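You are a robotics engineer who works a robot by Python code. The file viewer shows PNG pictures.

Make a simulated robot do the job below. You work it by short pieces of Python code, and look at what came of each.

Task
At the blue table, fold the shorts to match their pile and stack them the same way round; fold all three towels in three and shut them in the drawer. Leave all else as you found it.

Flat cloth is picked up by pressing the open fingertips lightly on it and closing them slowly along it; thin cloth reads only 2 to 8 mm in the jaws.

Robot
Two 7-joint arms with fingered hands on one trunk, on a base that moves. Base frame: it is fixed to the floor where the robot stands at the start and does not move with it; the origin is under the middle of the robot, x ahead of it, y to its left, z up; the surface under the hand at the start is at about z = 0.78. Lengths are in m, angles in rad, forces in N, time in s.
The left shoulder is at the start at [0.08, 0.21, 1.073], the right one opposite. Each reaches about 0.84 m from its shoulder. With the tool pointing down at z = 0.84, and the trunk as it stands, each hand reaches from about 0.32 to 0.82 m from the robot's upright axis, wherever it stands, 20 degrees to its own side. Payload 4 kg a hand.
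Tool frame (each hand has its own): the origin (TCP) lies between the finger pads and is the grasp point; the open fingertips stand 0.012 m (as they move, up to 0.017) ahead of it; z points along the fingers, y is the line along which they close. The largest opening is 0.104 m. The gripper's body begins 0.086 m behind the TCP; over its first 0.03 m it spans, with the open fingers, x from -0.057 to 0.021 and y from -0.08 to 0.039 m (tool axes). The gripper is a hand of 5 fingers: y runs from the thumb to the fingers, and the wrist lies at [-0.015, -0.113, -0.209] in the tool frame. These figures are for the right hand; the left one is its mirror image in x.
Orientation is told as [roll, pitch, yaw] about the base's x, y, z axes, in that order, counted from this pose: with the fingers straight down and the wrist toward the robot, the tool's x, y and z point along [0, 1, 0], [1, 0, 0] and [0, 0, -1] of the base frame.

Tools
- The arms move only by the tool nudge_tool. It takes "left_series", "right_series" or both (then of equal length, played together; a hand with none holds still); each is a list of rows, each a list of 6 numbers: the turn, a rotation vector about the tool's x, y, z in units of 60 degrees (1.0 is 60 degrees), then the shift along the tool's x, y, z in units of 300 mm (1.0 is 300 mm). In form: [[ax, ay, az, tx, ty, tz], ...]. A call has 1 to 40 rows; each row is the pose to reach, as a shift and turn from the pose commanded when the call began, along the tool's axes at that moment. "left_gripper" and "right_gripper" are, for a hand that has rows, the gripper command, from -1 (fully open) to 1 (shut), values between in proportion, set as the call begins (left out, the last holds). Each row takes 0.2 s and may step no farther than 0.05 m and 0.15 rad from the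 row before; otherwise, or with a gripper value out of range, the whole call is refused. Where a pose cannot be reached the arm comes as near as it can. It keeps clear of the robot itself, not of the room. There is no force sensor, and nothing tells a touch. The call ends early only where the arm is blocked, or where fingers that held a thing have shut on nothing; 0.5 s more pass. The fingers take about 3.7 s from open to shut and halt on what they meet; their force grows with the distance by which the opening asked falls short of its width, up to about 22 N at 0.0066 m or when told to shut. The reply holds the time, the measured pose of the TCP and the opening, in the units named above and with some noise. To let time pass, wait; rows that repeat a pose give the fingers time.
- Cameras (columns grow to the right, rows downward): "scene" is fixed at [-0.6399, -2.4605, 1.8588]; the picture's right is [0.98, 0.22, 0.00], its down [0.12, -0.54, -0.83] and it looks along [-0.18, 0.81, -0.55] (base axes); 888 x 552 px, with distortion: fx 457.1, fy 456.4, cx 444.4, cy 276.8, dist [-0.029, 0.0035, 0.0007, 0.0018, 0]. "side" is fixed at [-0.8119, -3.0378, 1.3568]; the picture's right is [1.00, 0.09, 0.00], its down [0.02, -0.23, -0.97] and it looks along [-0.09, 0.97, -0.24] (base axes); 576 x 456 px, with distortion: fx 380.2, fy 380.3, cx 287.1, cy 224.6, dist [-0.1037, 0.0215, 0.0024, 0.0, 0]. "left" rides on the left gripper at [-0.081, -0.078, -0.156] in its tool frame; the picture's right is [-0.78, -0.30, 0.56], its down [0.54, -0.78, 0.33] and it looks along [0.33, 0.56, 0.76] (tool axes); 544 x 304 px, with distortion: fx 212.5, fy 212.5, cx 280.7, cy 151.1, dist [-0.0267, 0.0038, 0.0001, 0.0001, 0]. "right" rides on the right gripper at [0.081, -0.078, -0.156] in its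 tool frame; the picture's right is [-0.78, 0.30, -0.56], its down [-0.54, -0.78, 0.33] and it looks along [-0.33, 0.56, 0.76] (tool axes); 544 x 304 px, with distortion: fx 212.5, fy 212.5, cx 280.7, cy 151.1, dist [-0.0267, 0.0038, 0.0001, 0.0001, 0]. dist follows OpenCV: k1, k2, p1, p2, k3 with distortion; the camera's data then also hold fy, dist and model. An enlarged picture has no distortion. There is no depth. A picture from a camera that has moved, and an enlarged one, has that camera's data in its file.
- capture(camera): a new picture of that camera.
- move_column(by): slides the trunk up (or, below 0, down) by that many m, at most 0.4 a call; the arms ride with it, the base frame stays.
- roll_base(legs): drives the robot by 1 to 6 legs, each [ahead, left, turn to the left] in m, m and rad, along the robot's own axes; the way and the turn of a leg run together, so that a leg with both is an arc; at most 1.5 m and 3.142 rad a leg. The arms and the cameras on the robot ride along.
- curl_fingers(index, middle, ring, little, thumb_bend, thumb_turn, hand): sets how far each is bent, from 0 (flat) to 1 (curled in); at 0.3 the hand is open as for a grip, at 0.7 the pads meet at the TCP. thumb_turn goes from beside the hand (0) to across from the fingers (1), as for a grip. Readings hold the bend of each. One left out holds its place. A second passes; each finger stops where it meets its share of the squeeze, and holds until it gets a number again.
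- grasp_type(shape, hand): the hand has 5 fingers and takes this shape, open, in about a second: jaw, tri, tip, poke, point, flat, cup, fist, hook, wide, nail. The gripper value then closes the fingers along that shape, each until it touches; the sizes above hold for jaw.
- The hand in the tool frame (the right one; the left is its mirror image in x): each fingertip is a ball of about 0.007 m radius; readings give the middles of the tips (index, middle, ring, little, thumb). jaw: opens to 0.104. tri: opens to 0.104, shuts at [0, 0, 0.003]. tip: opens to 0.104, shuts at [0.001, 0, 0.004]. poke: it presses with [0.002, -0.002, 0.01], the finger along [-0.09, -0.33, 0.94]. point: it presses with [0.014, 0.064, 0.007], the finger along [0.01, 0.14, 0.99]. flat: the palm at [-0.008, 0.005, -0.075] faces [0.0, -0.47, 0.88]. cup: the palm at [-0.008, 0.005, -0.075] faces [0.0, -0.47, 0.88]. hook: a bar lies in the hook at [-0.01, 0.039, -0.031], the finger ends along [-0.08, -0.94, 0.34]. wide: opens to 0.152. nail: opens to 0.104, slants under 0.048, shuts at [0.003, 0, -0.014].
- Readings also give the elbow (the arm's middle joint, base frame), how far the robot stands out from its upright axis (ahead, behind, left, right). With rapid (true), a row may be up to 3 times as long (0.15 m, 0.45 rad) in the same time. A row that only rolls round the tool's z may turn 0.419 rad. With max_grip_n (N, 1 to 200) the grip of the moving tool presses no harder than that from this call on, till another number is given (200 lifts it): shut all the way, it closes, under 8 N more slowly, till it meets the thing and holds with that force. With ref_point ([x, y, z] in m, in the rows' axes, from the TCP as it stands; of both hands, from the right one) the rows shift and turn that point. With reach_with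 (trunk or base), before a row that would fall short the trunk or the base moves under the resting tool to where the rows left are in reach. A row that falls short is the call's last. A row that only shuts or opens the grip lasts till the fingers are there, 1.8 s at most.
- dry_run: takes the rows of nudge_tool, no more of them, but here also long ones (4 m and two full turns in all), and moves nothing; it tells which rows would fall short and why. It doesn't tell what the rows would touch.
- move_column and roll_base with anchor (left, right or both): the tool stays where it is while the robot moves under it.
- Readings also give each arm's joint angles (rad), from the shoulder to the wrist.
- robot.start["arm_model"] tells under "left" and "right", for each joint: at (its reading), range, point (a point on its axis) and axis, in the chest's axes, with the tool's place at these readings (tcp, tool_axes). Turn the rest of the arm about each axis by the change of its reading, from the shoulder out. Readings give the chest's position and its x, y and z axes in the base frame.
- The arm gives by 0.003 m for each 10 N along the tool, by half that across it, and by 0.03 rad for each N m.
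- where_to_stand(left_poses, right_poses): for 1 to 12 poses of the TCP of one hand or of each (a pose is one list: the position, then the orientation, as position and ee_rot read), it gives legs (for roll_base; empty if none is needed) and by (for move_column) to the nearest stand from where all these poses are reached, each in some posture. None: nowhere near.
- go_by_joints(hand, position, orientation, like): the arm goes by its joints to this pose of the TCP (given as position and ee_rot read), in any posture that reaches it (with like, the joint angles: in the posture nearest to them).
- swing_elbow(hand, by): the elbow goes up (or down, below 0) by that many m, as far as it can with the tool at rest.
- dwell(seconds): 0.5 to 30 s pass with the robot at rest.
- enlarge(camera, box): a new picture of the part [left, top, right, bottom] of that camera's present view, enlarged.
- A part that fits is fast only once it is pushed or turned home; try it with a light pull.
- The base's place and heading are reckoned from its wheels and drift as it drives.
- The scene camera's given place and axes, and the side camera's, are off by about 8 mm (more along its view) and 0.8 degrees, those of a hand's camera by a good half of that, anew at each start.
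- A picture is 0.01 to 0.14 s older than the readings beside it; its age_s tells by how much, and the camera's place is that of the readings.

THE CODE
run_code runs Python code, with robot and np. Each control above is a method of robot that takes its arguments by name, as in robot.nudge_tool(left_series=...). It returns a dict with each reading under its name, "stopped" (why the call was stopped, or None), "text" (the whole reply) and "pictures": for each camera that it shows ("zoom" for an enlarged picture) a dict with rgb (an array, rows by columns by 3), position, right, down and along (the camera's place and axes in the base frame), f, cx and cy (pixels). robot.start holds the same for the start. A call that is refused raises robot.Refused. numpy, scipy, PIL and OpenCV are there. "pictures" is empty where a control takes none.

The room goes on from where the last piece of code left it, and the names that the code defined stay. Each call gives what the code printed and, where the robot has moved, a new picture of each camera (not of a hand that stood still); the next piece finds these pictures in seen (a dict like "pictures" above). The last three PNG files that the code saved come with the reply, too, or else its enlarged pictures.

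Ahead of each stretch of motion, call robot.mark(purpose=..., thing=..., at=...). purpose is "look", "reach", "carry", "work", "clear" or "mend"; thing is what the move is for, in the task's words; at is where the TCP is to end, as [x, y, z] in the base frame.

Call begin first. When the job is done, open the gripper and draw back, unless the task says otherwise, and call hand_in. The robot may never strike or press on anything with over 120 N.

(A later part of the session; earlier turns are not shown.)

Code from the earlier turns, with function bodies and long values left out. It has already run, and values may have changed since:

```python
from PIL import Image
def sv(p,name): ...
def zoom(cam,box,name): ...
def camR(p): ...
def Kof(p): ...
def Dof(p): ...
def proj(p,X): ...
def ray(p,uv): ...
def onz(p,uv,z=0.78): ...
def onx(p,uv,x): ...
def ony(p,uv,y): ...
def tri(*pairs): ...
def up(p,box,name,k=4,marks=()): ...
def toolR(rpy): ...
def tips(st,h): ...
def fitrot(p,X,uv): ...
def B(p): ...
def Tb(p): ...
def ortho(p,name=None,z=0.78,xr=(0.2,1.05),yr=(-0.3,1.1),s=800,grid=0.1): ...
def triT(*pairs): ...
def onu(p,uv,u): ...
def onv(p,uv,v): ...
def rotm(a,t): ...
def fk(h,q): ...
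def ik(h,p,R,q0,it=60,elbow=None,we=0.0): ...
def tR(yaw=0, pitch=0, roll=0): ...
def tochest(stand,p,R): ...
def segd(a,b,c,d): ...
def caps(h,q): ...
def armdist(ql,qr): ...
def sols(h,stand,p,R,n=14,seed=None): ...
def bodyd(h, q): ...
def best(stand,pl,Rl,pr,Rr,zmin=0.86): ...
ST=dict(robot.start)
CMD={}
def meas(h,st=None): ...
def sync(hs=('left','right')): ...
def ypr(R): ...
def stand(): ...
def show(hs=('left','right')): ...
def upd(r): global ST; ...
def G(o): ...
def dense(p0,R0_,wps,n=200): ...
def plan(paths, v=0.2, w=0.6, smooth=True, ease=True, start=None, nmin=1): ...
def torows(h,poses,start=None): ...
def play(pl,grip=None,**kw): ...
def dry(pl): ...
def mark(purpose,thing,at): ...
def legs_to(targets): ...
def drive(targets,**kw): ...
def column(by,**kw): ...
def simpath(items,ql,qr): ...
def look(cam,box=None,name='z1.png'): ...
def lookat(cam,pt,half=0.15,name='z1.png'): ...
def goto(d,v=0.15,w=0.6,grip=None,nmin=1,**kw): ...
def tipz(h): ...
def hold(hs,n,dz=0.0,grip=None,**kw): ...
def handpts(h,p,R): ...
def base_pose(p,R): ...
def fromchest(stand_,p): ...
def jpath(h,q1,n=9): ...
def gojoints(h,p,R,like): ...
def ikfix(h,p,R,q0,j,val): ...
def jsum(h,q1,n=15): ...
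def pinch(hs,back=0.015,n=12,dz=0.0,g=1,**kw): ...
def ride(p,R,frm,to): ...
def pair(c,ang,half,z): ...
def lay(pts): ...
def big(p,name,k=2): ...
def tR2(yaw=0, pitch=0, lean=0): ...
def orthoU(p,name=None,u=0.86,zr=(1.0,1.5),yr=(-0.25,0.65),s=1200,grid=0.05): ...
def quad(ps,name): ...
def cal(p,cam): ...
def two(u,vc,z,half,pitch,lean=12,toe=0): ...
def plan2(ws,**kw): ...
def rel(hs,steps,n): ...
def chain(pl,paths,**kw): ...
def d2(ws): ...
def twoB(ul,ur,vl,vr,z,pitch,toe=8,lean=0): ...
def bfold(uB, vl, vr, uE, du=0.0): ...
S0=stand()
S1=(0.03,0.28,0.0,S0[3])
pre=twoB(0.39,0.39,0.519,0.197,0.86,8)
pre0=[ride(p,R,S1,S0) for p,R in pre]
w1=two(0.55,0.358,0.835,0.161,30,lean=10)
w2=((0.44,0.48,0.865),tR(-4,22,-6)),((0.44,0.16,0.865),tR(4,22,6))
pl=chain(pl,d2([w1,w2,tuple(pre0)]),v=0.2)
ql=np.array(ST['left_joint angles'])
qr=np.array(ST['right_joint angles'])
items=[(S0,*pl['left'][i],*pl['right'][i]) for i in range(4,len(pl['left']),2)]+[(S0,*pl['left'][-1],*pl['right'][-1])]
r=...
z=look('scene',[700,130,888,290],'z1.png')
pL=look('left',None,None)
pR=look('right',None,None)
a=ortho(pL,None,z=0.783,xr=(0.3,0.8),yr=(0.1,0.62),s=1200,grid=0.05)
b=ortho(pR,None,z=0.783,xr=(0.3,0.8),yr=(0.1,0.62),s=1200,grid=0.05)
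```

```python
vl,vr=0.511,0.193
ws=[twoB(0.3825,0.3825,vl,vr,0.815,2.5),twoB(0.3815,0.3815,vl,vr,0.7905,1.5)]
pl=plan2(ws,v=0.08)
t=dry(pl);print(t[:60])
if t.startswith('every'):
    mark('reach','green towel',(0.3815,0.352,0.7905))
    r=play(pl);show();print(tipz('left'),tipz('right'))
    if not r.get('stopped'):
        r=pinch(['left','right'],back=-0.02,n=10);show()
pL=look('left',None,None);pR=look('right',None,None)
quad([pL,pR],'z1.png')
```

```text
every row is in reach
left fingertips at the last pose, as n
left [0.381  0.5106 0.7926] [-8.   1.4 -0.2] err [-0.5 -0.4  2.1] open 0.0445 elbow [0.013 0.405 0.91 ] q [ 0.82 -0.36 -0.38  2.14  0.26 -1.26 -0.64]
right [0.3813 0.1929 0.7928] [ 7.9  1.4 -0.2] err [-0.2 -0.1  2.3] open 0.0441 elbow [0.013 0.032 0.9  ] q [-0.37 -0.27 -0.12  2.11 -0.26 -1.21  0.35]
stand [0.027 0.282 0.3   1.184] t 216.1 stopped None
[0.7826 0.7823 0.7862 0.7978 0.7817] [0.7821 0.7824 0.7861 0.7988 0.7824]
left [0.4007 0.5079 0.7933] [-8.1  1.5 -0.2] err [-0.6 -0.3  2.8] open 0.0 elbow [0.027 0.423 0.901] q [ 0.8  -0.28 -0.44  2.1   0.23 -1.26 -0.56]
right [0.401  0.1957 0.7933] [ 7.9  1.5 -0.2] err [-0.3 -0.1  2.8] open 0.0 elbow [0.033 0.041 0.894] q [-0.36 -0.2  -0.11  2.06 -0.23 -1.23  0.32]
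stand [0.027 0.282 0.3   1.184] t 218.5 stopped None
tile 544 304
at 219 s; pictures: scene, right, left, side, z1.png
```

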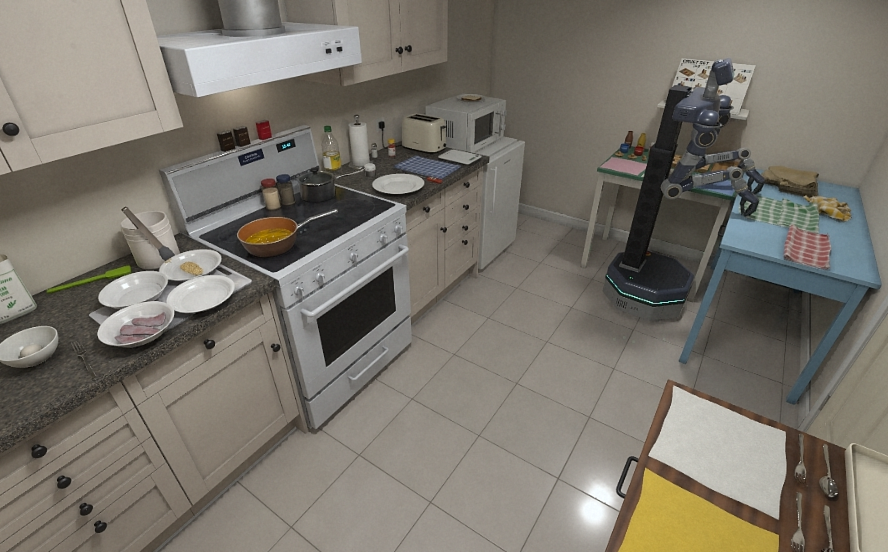

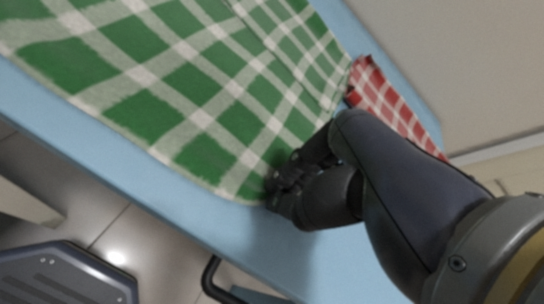

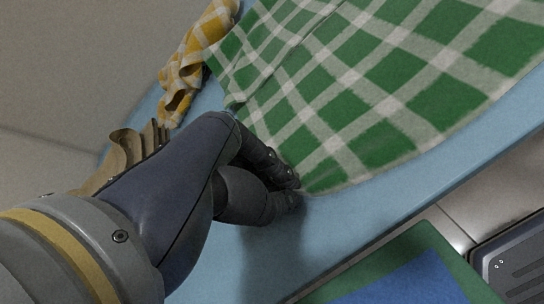

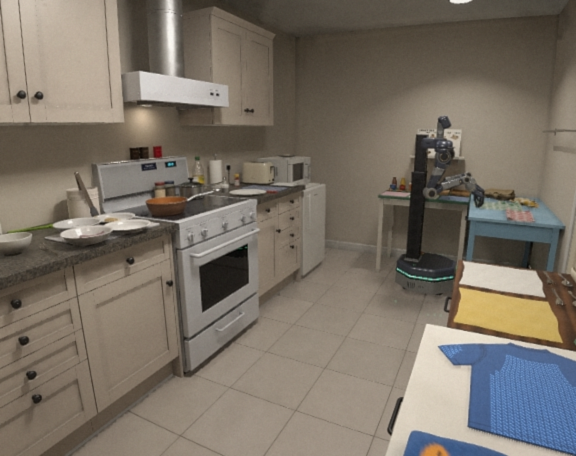

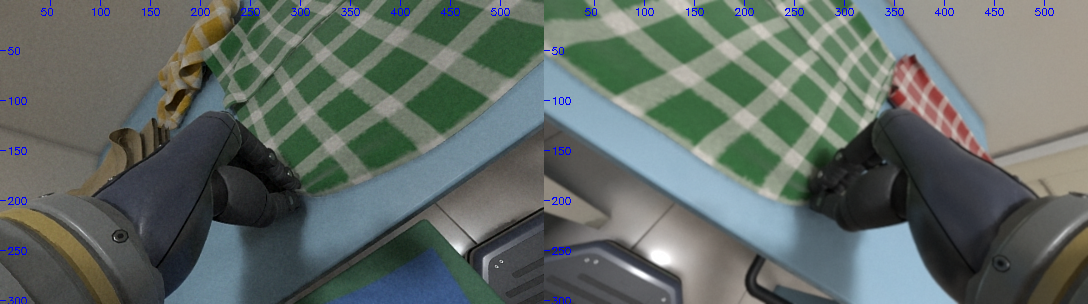

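```python
zl=look('left',[220,120,400,240],None);zr=look('right',[170,120,350,240],None)
quad([zl,zr],'z1.png')
z=look('scene',[700,130,888,290],'z2.png')
a=ortho(pL,None,z=0.783,xr=(0.3,0.8),yr=(0.1,0.62),s=1200,grid=0.05);b=ortho(pR,None,z=0.783,xr=(0.3,0.8),yr=(0.1,0.62),s=1200,grid=0.05)
Image.fromarray(np.hstack([a,b])).save('z3.png')
```

```text
tile 544 307
at 219 s; pictures: z1.png, z2.png, z3.png
```

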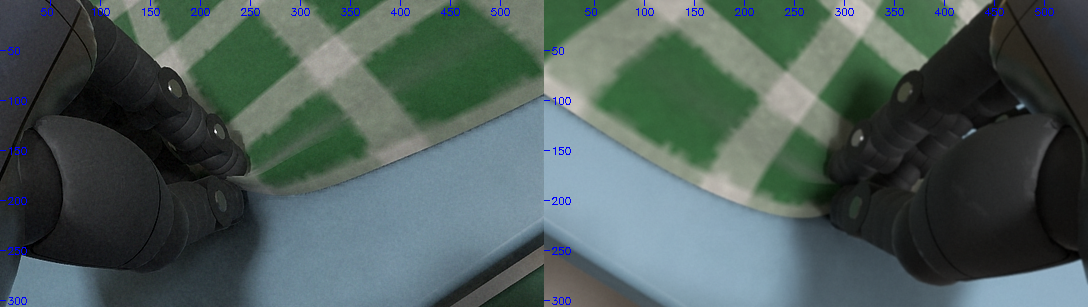

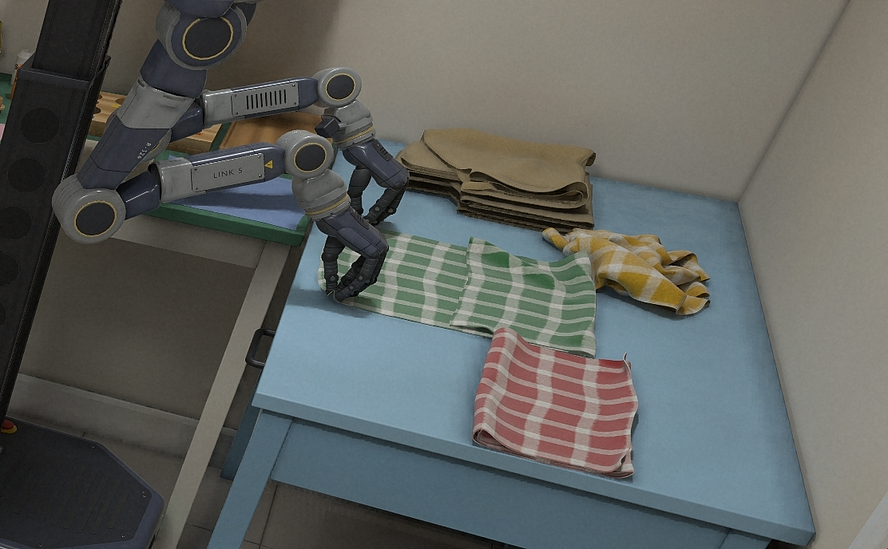

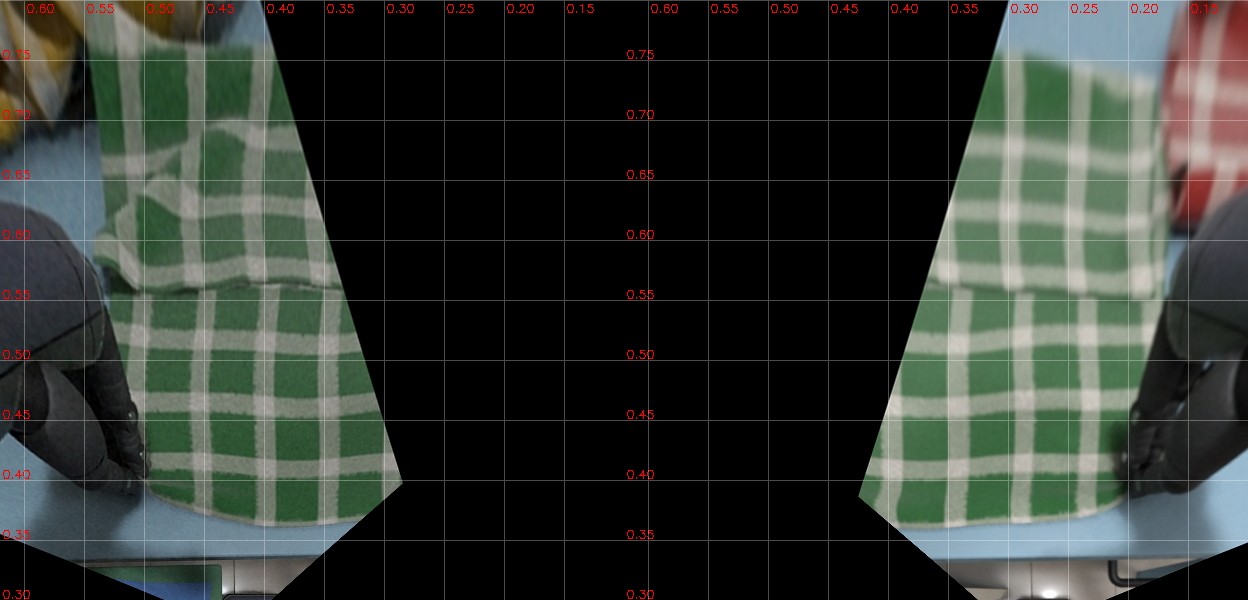

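```python
vl,vr=0.509,0.195
ws=[twoB(0.385,0.385,vl,vr,0.803,1.5),twoB(0.366,0.366,vl,vr,0.812,2),twoB(0.385,0.385,vl,vr,0.853,2),twoB(0.45,0.45,vl,vr,0.90,1),twoB(0.51,0.51,vl,vr,0.912,0)]
pl=plan2(ws,v=0.11)
t=dry(pl);print(len(pl['left']),t[:60])
if t.startswith('every'):
    mark('work','green towel',(0.66,0.352,0.806))
    r=play(pl);show()
z=look('scene',[700,130,888,290],'z1.png')
ortho(z,'z2.png',z=0.785,xr=(0.3,1.0),yr=(-0.3,1.05),s=800)
pL=look('left',None,None);pR=look('right',None,None)
a=ortho(pL,None,z=0.79,xr=(0.35,0.85),yr=(0.1,0.62),s=1200,grid=0.05);b=ortho(pR,None,z=0.79,xr=(0.35,0.85),yr=(0.1,0.62),s=1200,grid=0.05)
Image.fromarray(np.hstack([a,b])).save('z3.png')
```

```text
12 every row is in reach
left fingertips at the last pose, as n
left [0.5102 0.5084 0.9124] [-8.1  0.1 -0.3] err [ 0.2 -0.6  0.4] open 0.0 elbow [0.19  0.565 0.906] q [ 0.62  0.45 -0.55  1.95  0.34 -1.66 -0.03]
right [0.5107 0.1951 0.9117] [ 7.7 -0.1  0. ] err [ 0.7  0.1 -0.3] open 0.0 elbow [0.205 0.097 0.902] q [-0.26  0.42 -0.05  1.91 -0.09 -1.69  0.15]
stand [0.027 0.282 0.3   1.184] t 221.7 stopped None
at 222 s; pictures: scene, right, left, side, z1.png, z2.png, z3.png
```

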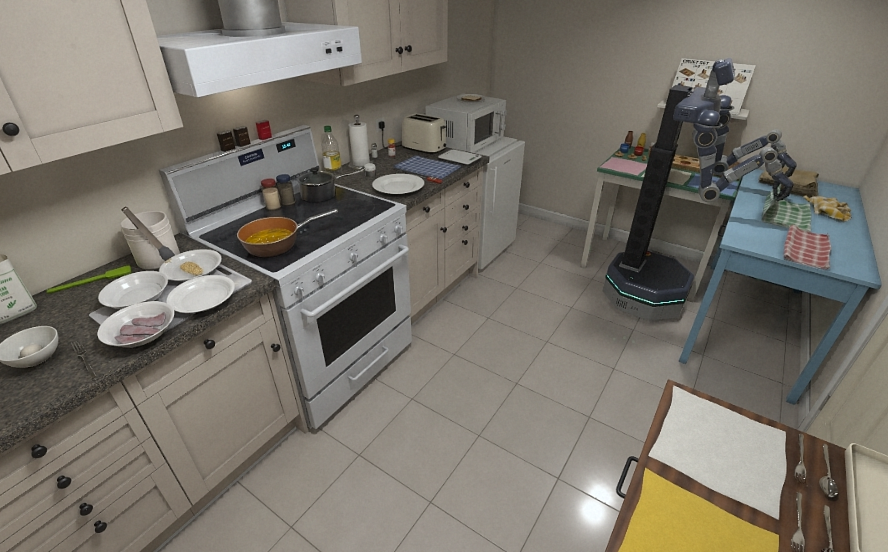

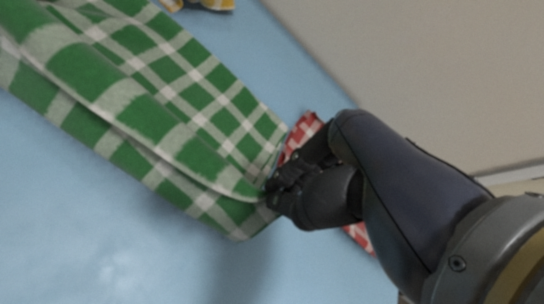

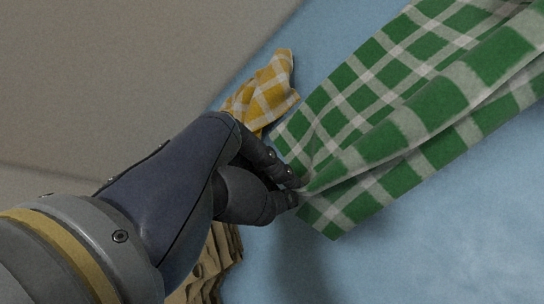

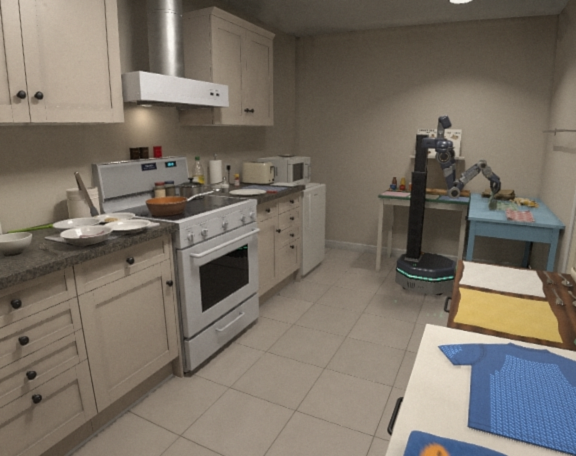

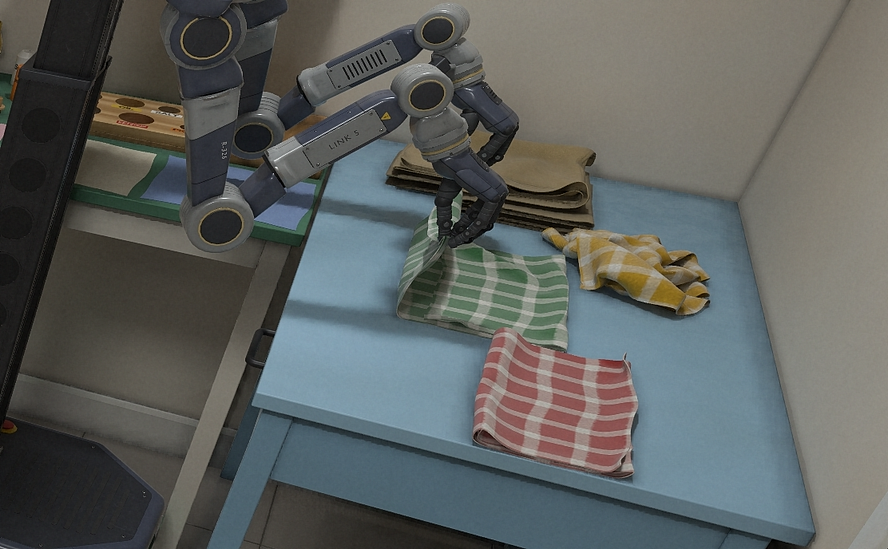

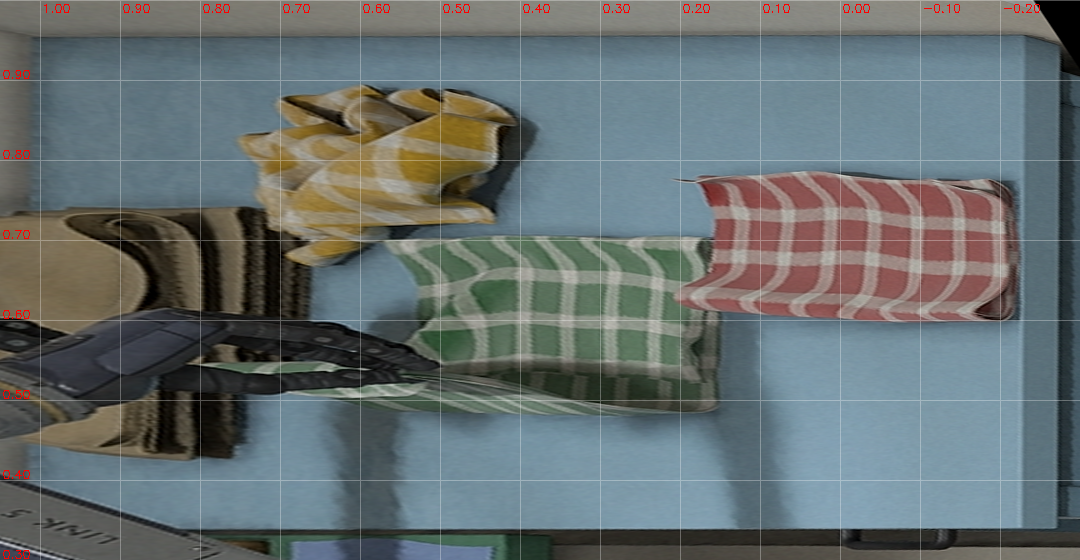

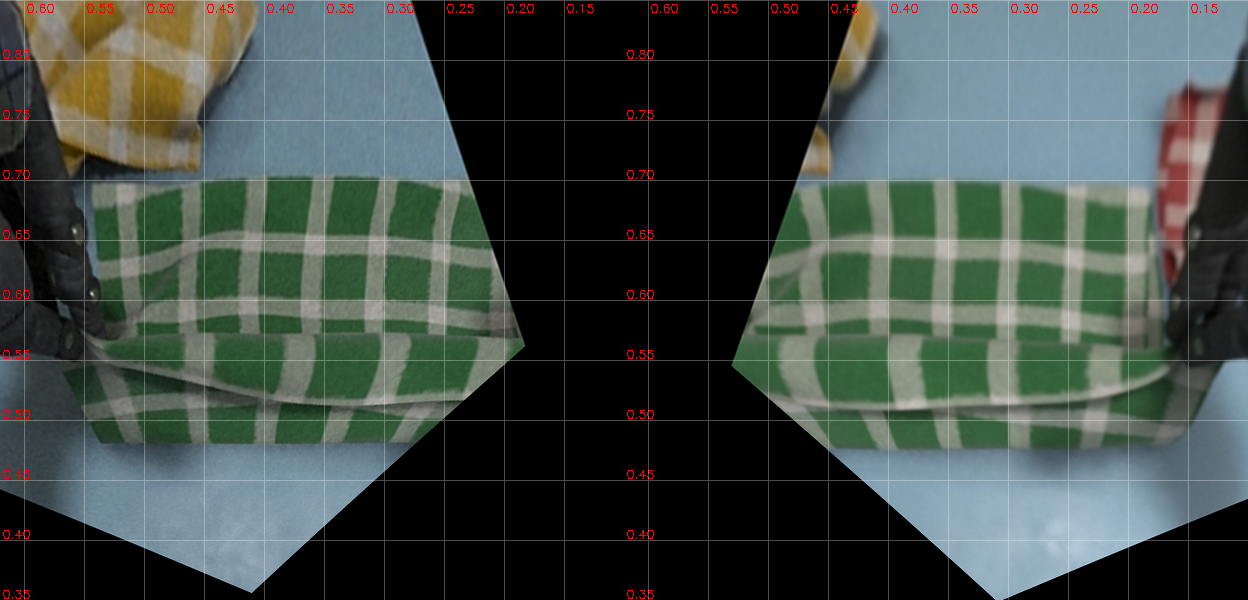

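```python
z=look('scene',[770,165,840,235],'z1.png')
z2=look('side',[470,170,530,218],'z2.png')
zl=look('left',[250,20,544,260],None);zr=look('right',[0,20,294,260],None)
quad([zl,zr],'z3.png')
```

```text
tile 544 307
at 222 s; pictures: z1.png, z2.png, z3.png
```

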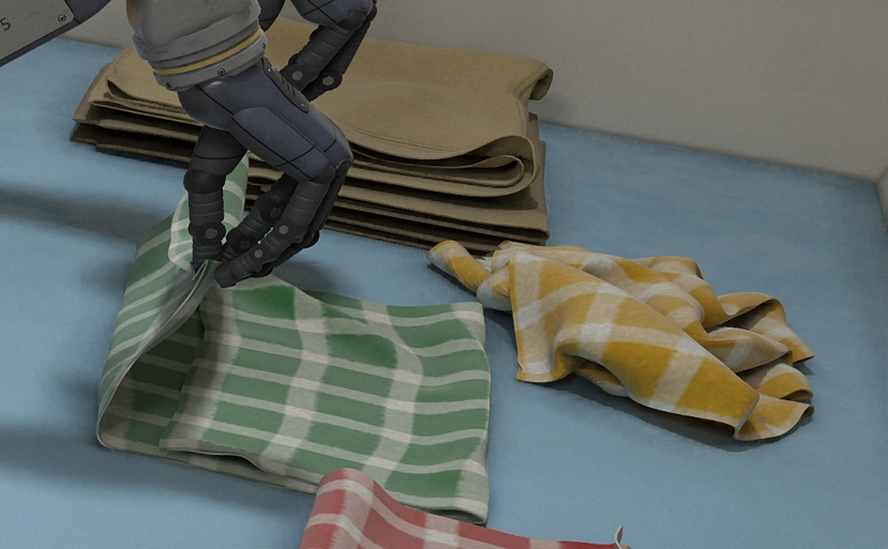

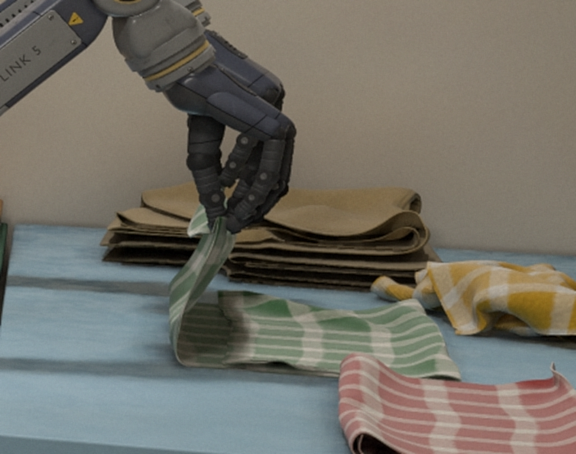

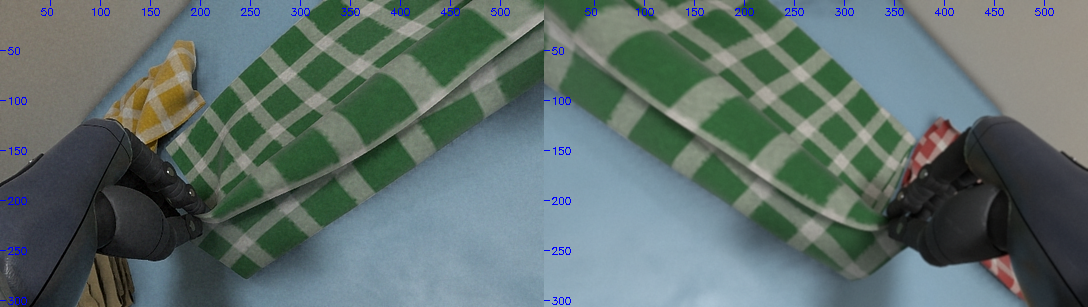

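```python
vl,vr=0.512,0.192
ws=[twoB(0.57,0.57,vl,vr,0.897,-3),twoB(0.635,0.635,vl,vr,0.838,-9),twoB(0.665,0.665,vl,vr,0.807,-13)]
pl=plan2(ws,v=0.12)
t=dry(pl);print(len(pl['left']),t[:60])
if t.startswith('every'):
    r=play(pl);show()
z=look('scene',[770,175,850,245],'z1.png')
pL=look('left',None,None);pR=look('right',None,None)
a=ortho(pL,None,z=0.795,xr=(0.4,0.8),yr=(0.1,0.62),s=1200,grid=0.05);b=ortho(pR,None,z=0.795,xr=(0.4,0.8),yr=(0.1,0.62),s=1200,grid=0.05)
Image.fromarray(np.hstack([a,b])).save('z3.png')
```

```text
10 every row is in reach
left fingertips at the last pose, as n
left [0.6652 0.5123 0.8069] [ -7.8 -12.8  -0.2] err [ 0.2  0.3 -0.1] open 0.0 elbow [0.308 0.572 0.979] q [ 0.33  0.88 -0.54  0.92  0.43 -1.28 -0.04]
right [0.6656 0.192  0.8066] [  7.7 -13.    0.1] err [ 0.6  0.  -0.4] open 0.0 elbow [0.314 0.111 0.972] q [-0.19  0.85 -0.    0.87 -0.02 -1.31  0.06]
stand [0.027 0.282 0.3   1.184] t 224.8 stopped None
at 225 s; pictures: scene, right, left, side, z1.png, z3.png
```

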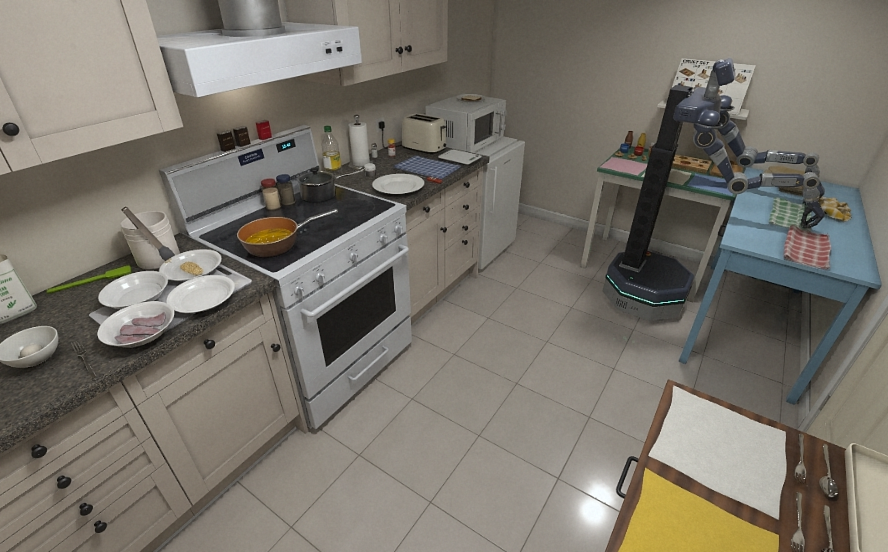

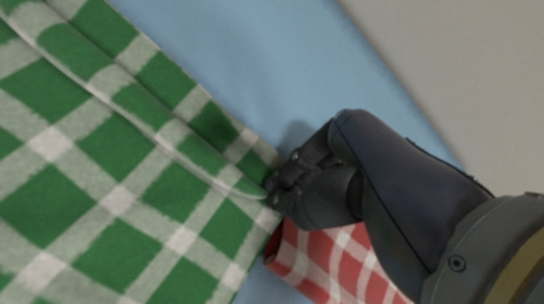

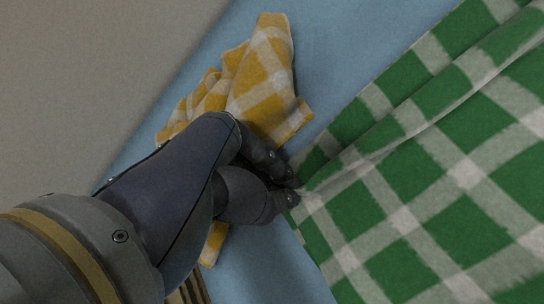

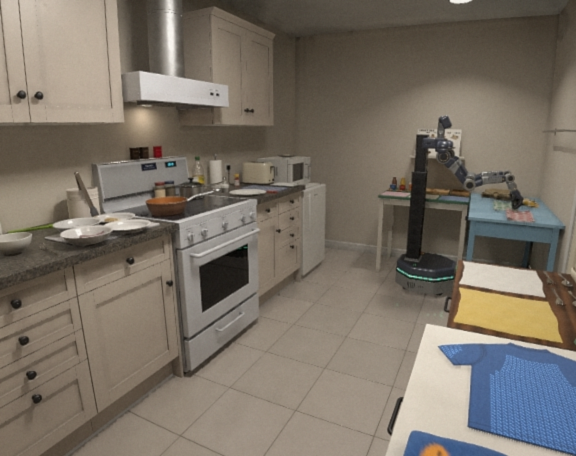

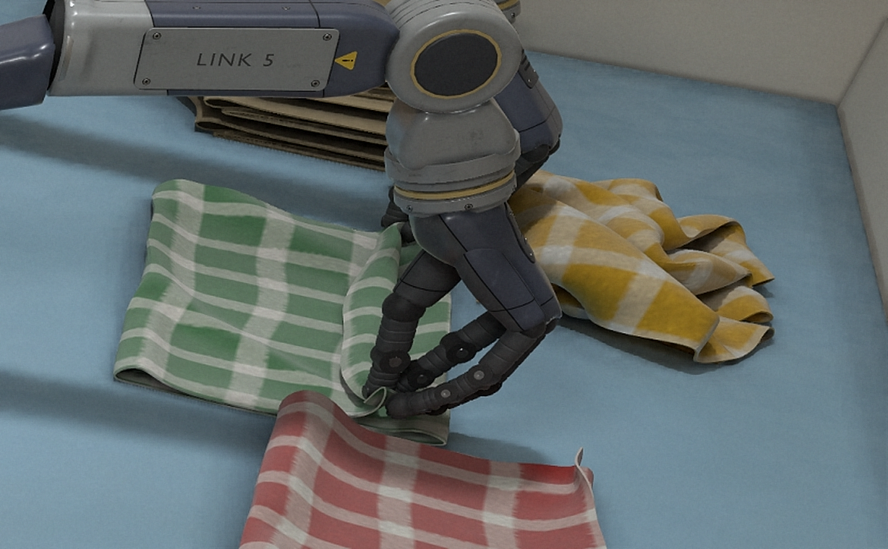

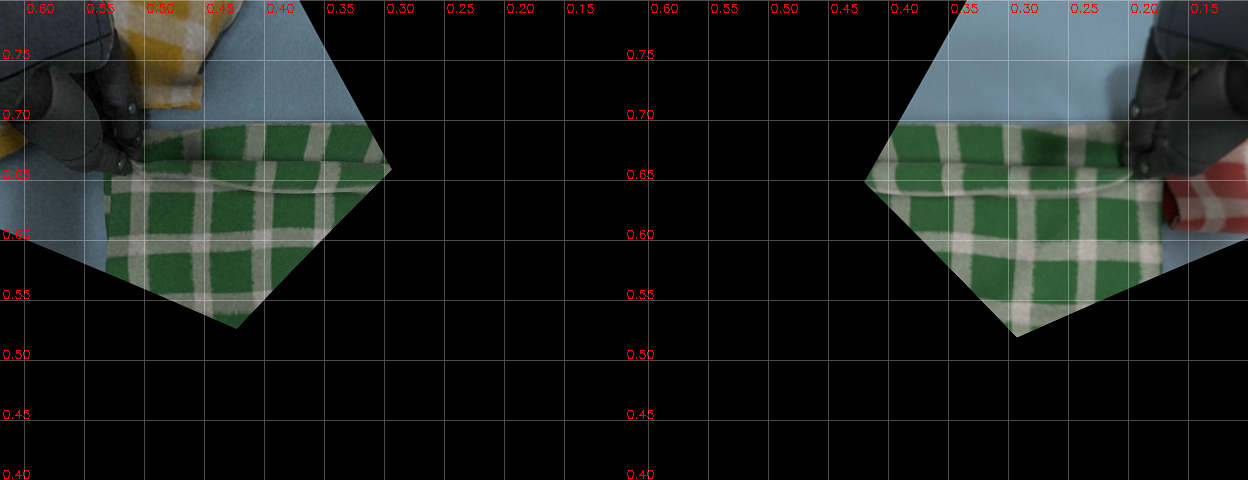

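```python
ws=[twoB(0.668,0.668,vl,vr,0.808,-3)]
pl=plan2(ws,nmin=4,ease=False)
pl=chain(pl,d2([twoB(0.688,0.688,vl,vr,0.817,5),twoB(0.703,0.703,vl,vr,0.845,9),twoB(0.69,0.69,vl,vr,0.89,16)]),v=0.1)
t=dry(pl);print(len(pl['left']),t[:60])
if t.startswith('every'):
    mark('clear','green towel',(0.69,0.352,0.89))
    r=play(pl,grip={'left':G(0.036),'right':G(0.036)});show()
z=look('scene',[770,175,850,245],'z1.png')
ortho(look('scene',[700,130,888,290],None),'z2.png',z=0.79,xr=(0.3,1.0),yr=(-0.3,1.05),s=800)
z2=look('side',[480,180,560,243],'z3.png')
```

```text
11 every row is in reach
left fingertips at the last pose, as n
left [0.69   0.5121 0.8897] [-7.9 15.9 -0.2] err [ 0.   0.1 -0.3] open 0.035 elbow [0.252 0.577 0.937] q [ 0.47  0.67 -0.52  1.35  0.4  -1.01 -0.07]
right [0.6901 0.1922 0.8891] [ 7.8 15.8  0. ] err [ 0.1  0.2 -0.9] open 0.035 elbow [0.261 0.099 0.928] q [-0.18  0.62 -0.02  1.34 -0.05 -1.04  0.08]
stand [0.027 0.282 0.3   1.183] t 227.7 stopped None
at 228 s; pictures: scene, right, left, side, z1.png, z2.png, z3.png
```

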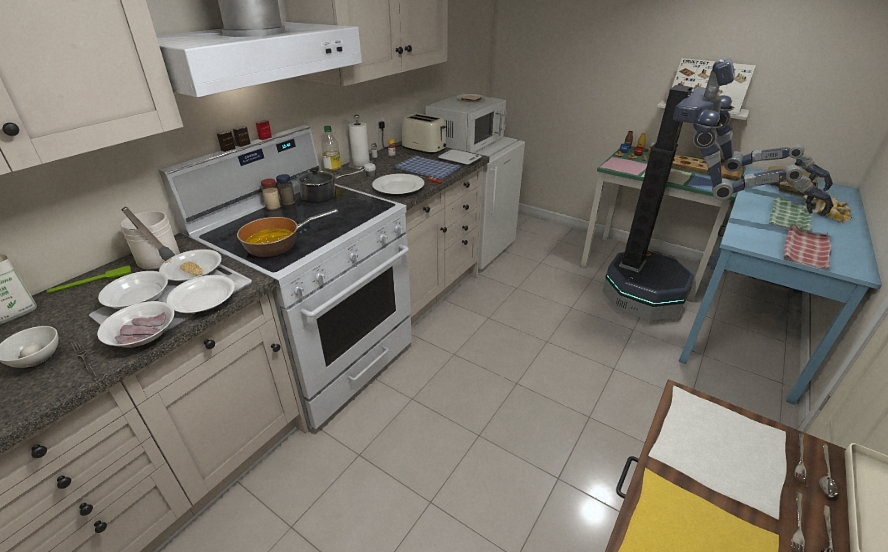

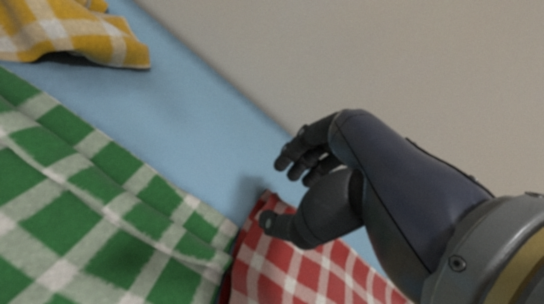

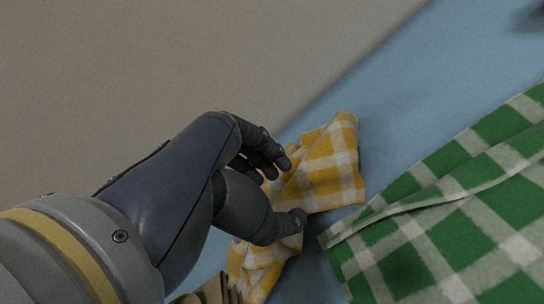

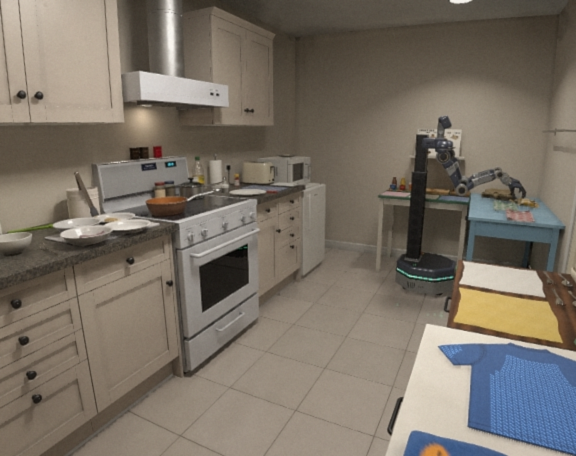

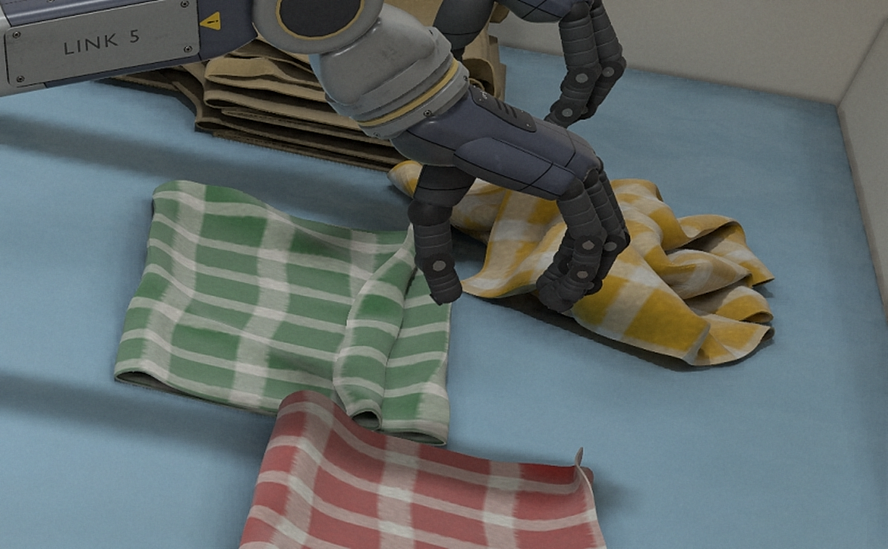

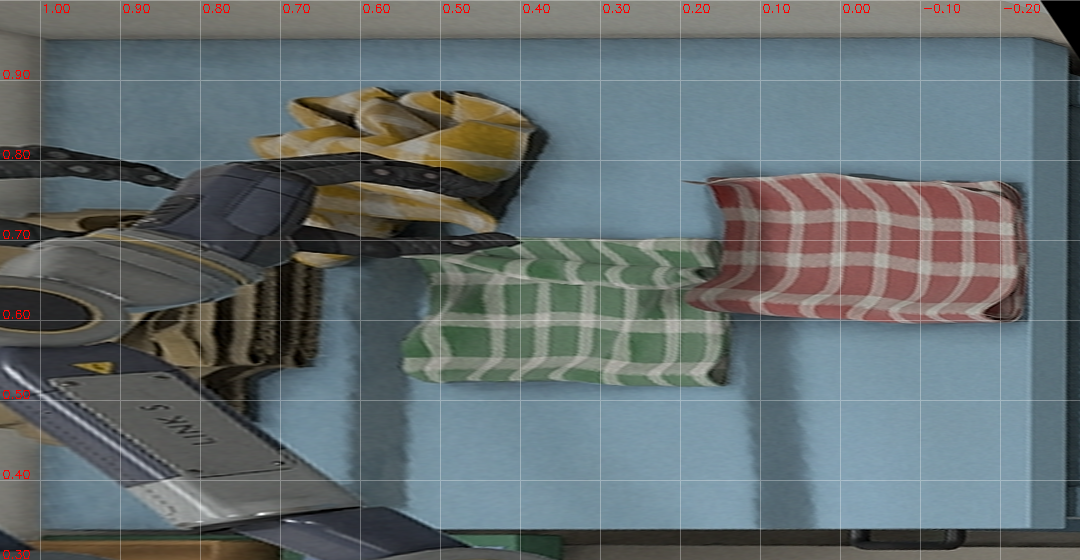

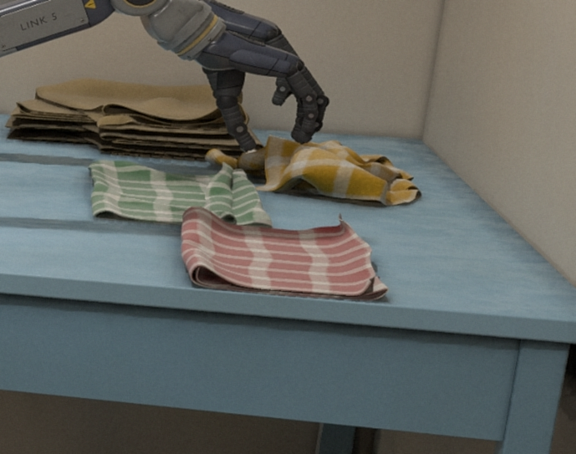

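```python
pL=look('left',None,None);pR=look('right',None,None)
a=ortho(pL,None,z=0.80,xr=(0.55,0.8),yr=(0.1,0.62),s=2000,grid=0.05);b=ortho(pR,None,z=0.80,xr=(0.55,0.8),yr=(0.1,0.62),s=2000,grid=0.05)
Image.fromarray(np.vstack([a,b])).save('z1.png')
zl=look('left',[290,130,544,304],None);zr=look('right',[0,90,290,304],None)
quad([zl,zr],'z2.png')
z=look('scene',[785,195,825,232],'z3.png')
```

```text
tile 544 307
at 228 s; pictures: z1.png, z2.png, z3.png
```

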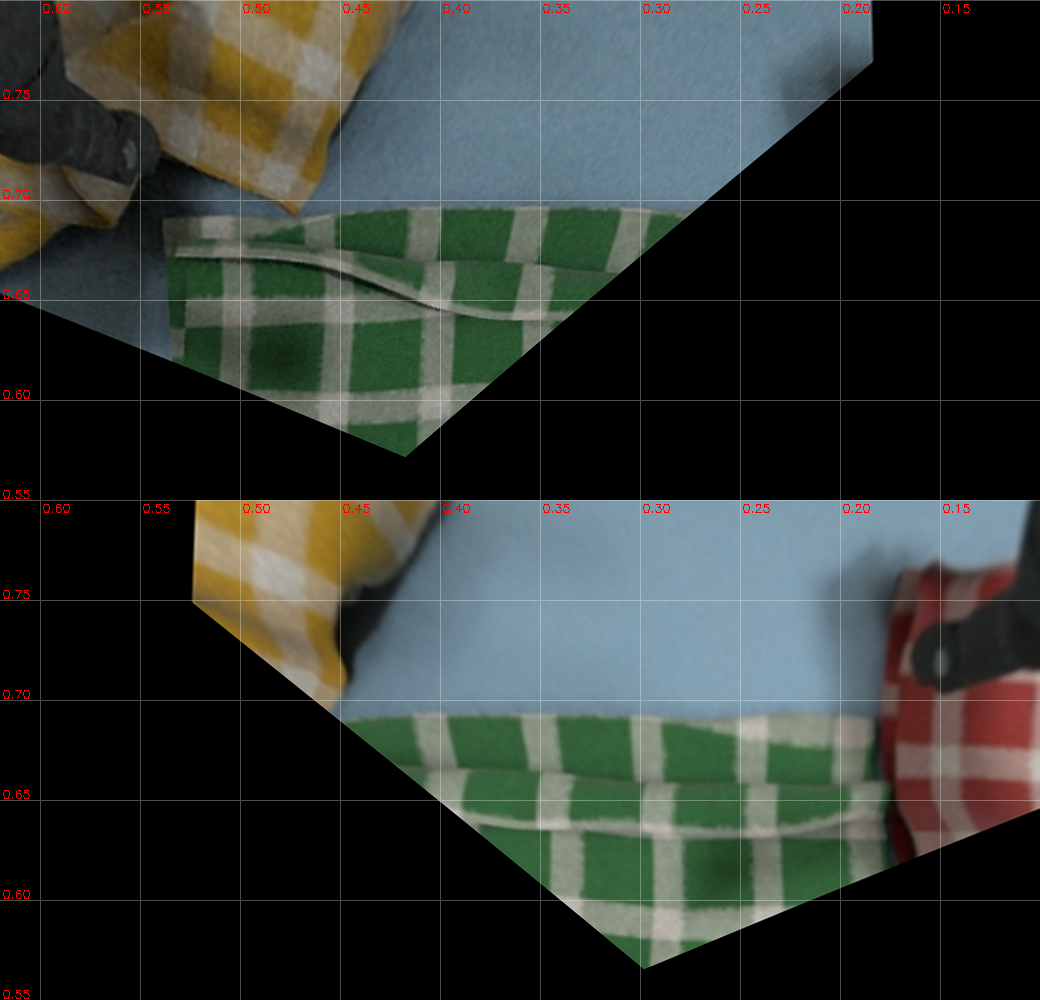

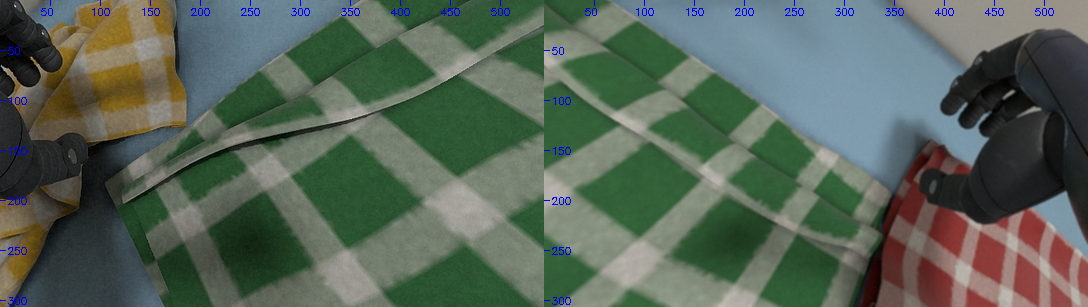

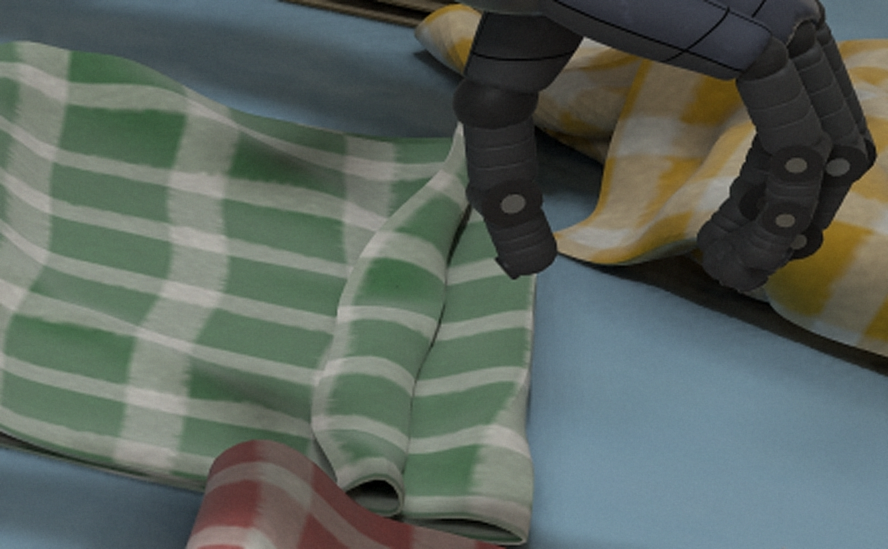

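```python
Rb=tR(6,-8,5);vb=0.288
pR_=[((0.625,0.25,0.865),tR(7,4,3)),((0.594,vb,0.825),tR(6,-6,5)),((0.602,vb,0.8075),Rb),((0.645,vb,0.807),Rb),((0.672,vb,0.812),Rb),((0.686,vb,0.83),tR(6,-3,5)),((0.67,vb-0.02,0.875),tR(6,12,3))]
pl=plan({'right':pR_},v=0.1)
t=dry(pl);print(len(pl['right']),t[:60])
ql=np.array(ST['left_joint angles']);qr=np.array(ST['right_joint angles'])
simpath([(stand(),*CMD['left'],*pl['right'][i]) for i in range(0,len(pl['right']),3)],ql,qr)
tp=np.array(ST['right_fingertips'])
for i in range(5,len(pl['right'])-3):
    p,R=pl['right'][i];X=p+tp@R.T;print(X[:,0].round(3),(X[:,2]-0.007).round(4))
```

```text
17 every row is in reach
right fingertips at the last pose, as 
[0.69 0.51 0.89] [0.68 0.2  0.89] err 0.000 0.000 arm 0.126 body 0.264 elz 0.94 0.93 [ 0.5  0.7 -0.5  1.3  0.4 -1.  -0.1] [-0.2  0.6 -0.   1.4 -0.1 -1.1  0.1]
[0.69 0.51 0.89] [0.64 0.24 0.87] err 0.000 0.000 arm 0.092 body 0.264 elz 0.94 0.92 [ 0.5  0.7 -0.5  1.3  0.4 -1.  -0.1] [-0.3  0.6 -0.   1.4 -0.1 -1.2  0.2]
[0.69 0.51 0.89] [0.6  0.28 0.84] err 0.000 0.000 arm 0.056 body 0.264 elz 0.94 0.93 [ 0.5  0.7 -0.5  1.3  0.4 -1.  -0.1] [-0.4  0.6 -0.   1.3 -0.1 -1.3  0.3]
[0.69 0.51 0.89] [0.62 0.29 0.81] err 0.000 0.000 arm 0.047 body 0.264 elz 0.94 0.94 [ 0.5  0.7 -0.5  1.3  0.4 -1.  -0.1] [-0.4  0.7 -0.   1.1 -0.1 -1.3  0.3]
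[0.69 0.51 0.89] [0.68 0.29 0.81] err 0.000 0.000 arm 0.056 body 0.264 elz 0.94 0.98 [ 0.5  0.7 -0.5  1.3  0.4 -1.  -0.1] [-0.3  0.9 -0.   0.8 -0.  -1.2  0.3]
[0.69 0.51 0.89] [0.68 0.27 0.87] err 0.000 0.000 arm 0.054 body 0.264 elz 0.94 0.94 [ 0.5  0.7 -0.5  1.3  0.4 -1.  -0.1] [-0.3  0.7 -0.1  1.2 -0.1 -1.1  0.3]
[0.637 0.639 0.642 0.646 0.587] [0.846  0.845  0.847  0.8593 0.8456]
[0.625 0.627 0.63  0.634 0.575] [0.8321 0.8309 0.8326 0.8446 0.8344]
[0.618 0.619 0.622 0.627 0.568] [0.8162 0.8148 0.8163 0.828  0.8212]
[0.623 0.624 0.628 0.633 0.573] [0.7956 0.7943 0.7957 0.8071 0.8027]
[0.639 0.64  0.643 0.648 0.589] [0.7935 0.7922 0.7936 0.805  0.801 ]
[0.661 0.662 0.665 0.671 0.611] [0.7934 0.792  0.7934 0.8049 0.8008]
[0.682 0.683 0.686 0.691 0.632] [0.7946 0.7932 0.7946 0.8061 0.8021]
[0.7   0.701 0.704 0.709 0.65 ] [0.8012 0.7999 0.8013 0.8128 0.8077]
[0.71  0.711 0.714 0.719 0.66 ] [0.8205 0.8191 0.8206 0.8324 0.8229]
at 228 s; pictures: scene, side
```

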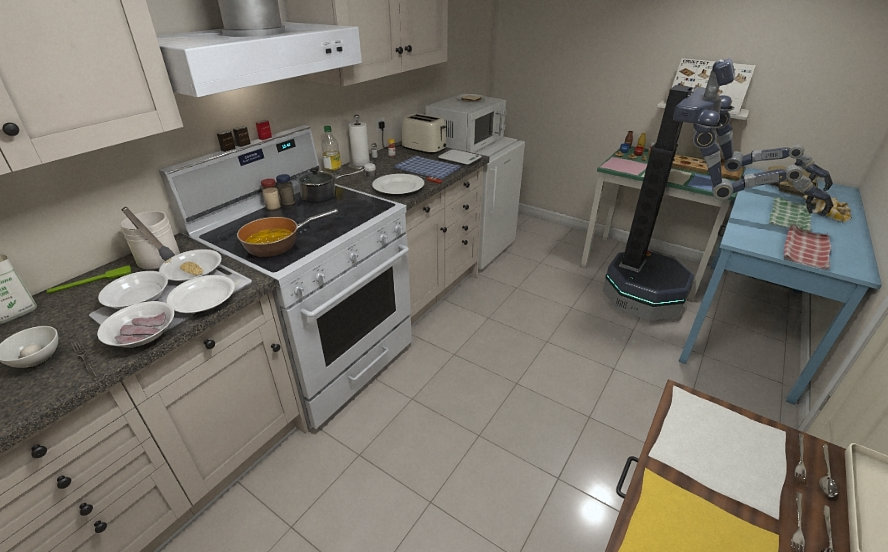

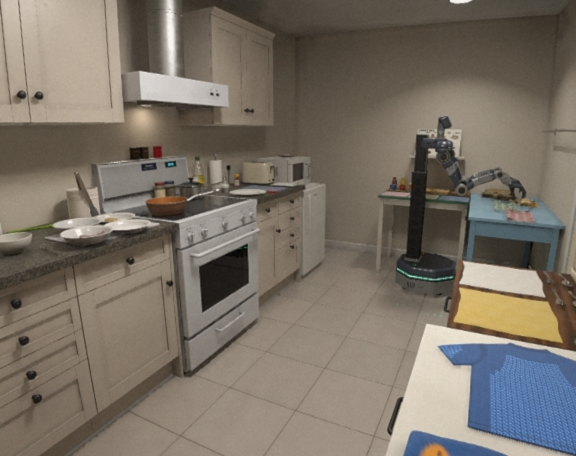

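```python
mark('mend','green towel',(0.686,0.288,0.83))
r=play(pl);show()
z=look('scene',[770,175,850,245],'z1.png')
pL=look('left',None,None);pR=look('right',None,None)
a=ortho(pL,None,z=0.795,xr=(0.55,0.8),yr=(0.1,0.62),s=2000,grid=0.05);b=ortho(pR,None,z=0.795,xr=(0.55,0.8),yr=(0.1,0.62),s=2000,grid=0.05)
Image.fromarray(np.vstack([a,b])).save('z2.png')
```

```text
left [0.69   0.5124 0.8896] [-8.  15.8 -0.2] err [ 0.   0.4 -0.4] open 0.035 elbow [0.252 0.577 0.938] q [ 0.47  0.67 -0.52  1.35  0.4  -1.01 -0.07]
right [0.6707 0.2678 0.8746] [ 5.8 11.9  3.1] err [ 0.7 -0.2 -0.4] open 0.035 elbow [0.263 0.122 0.933] q [-0.32  0.65 -0.06  1.27 -0.15 -1.09  0.31]
stand [0.027 0.282 0.36  1.183] t 231.6 stopped None
at 232 s; pictures: scene, right, side, z1.png, z2.png
```

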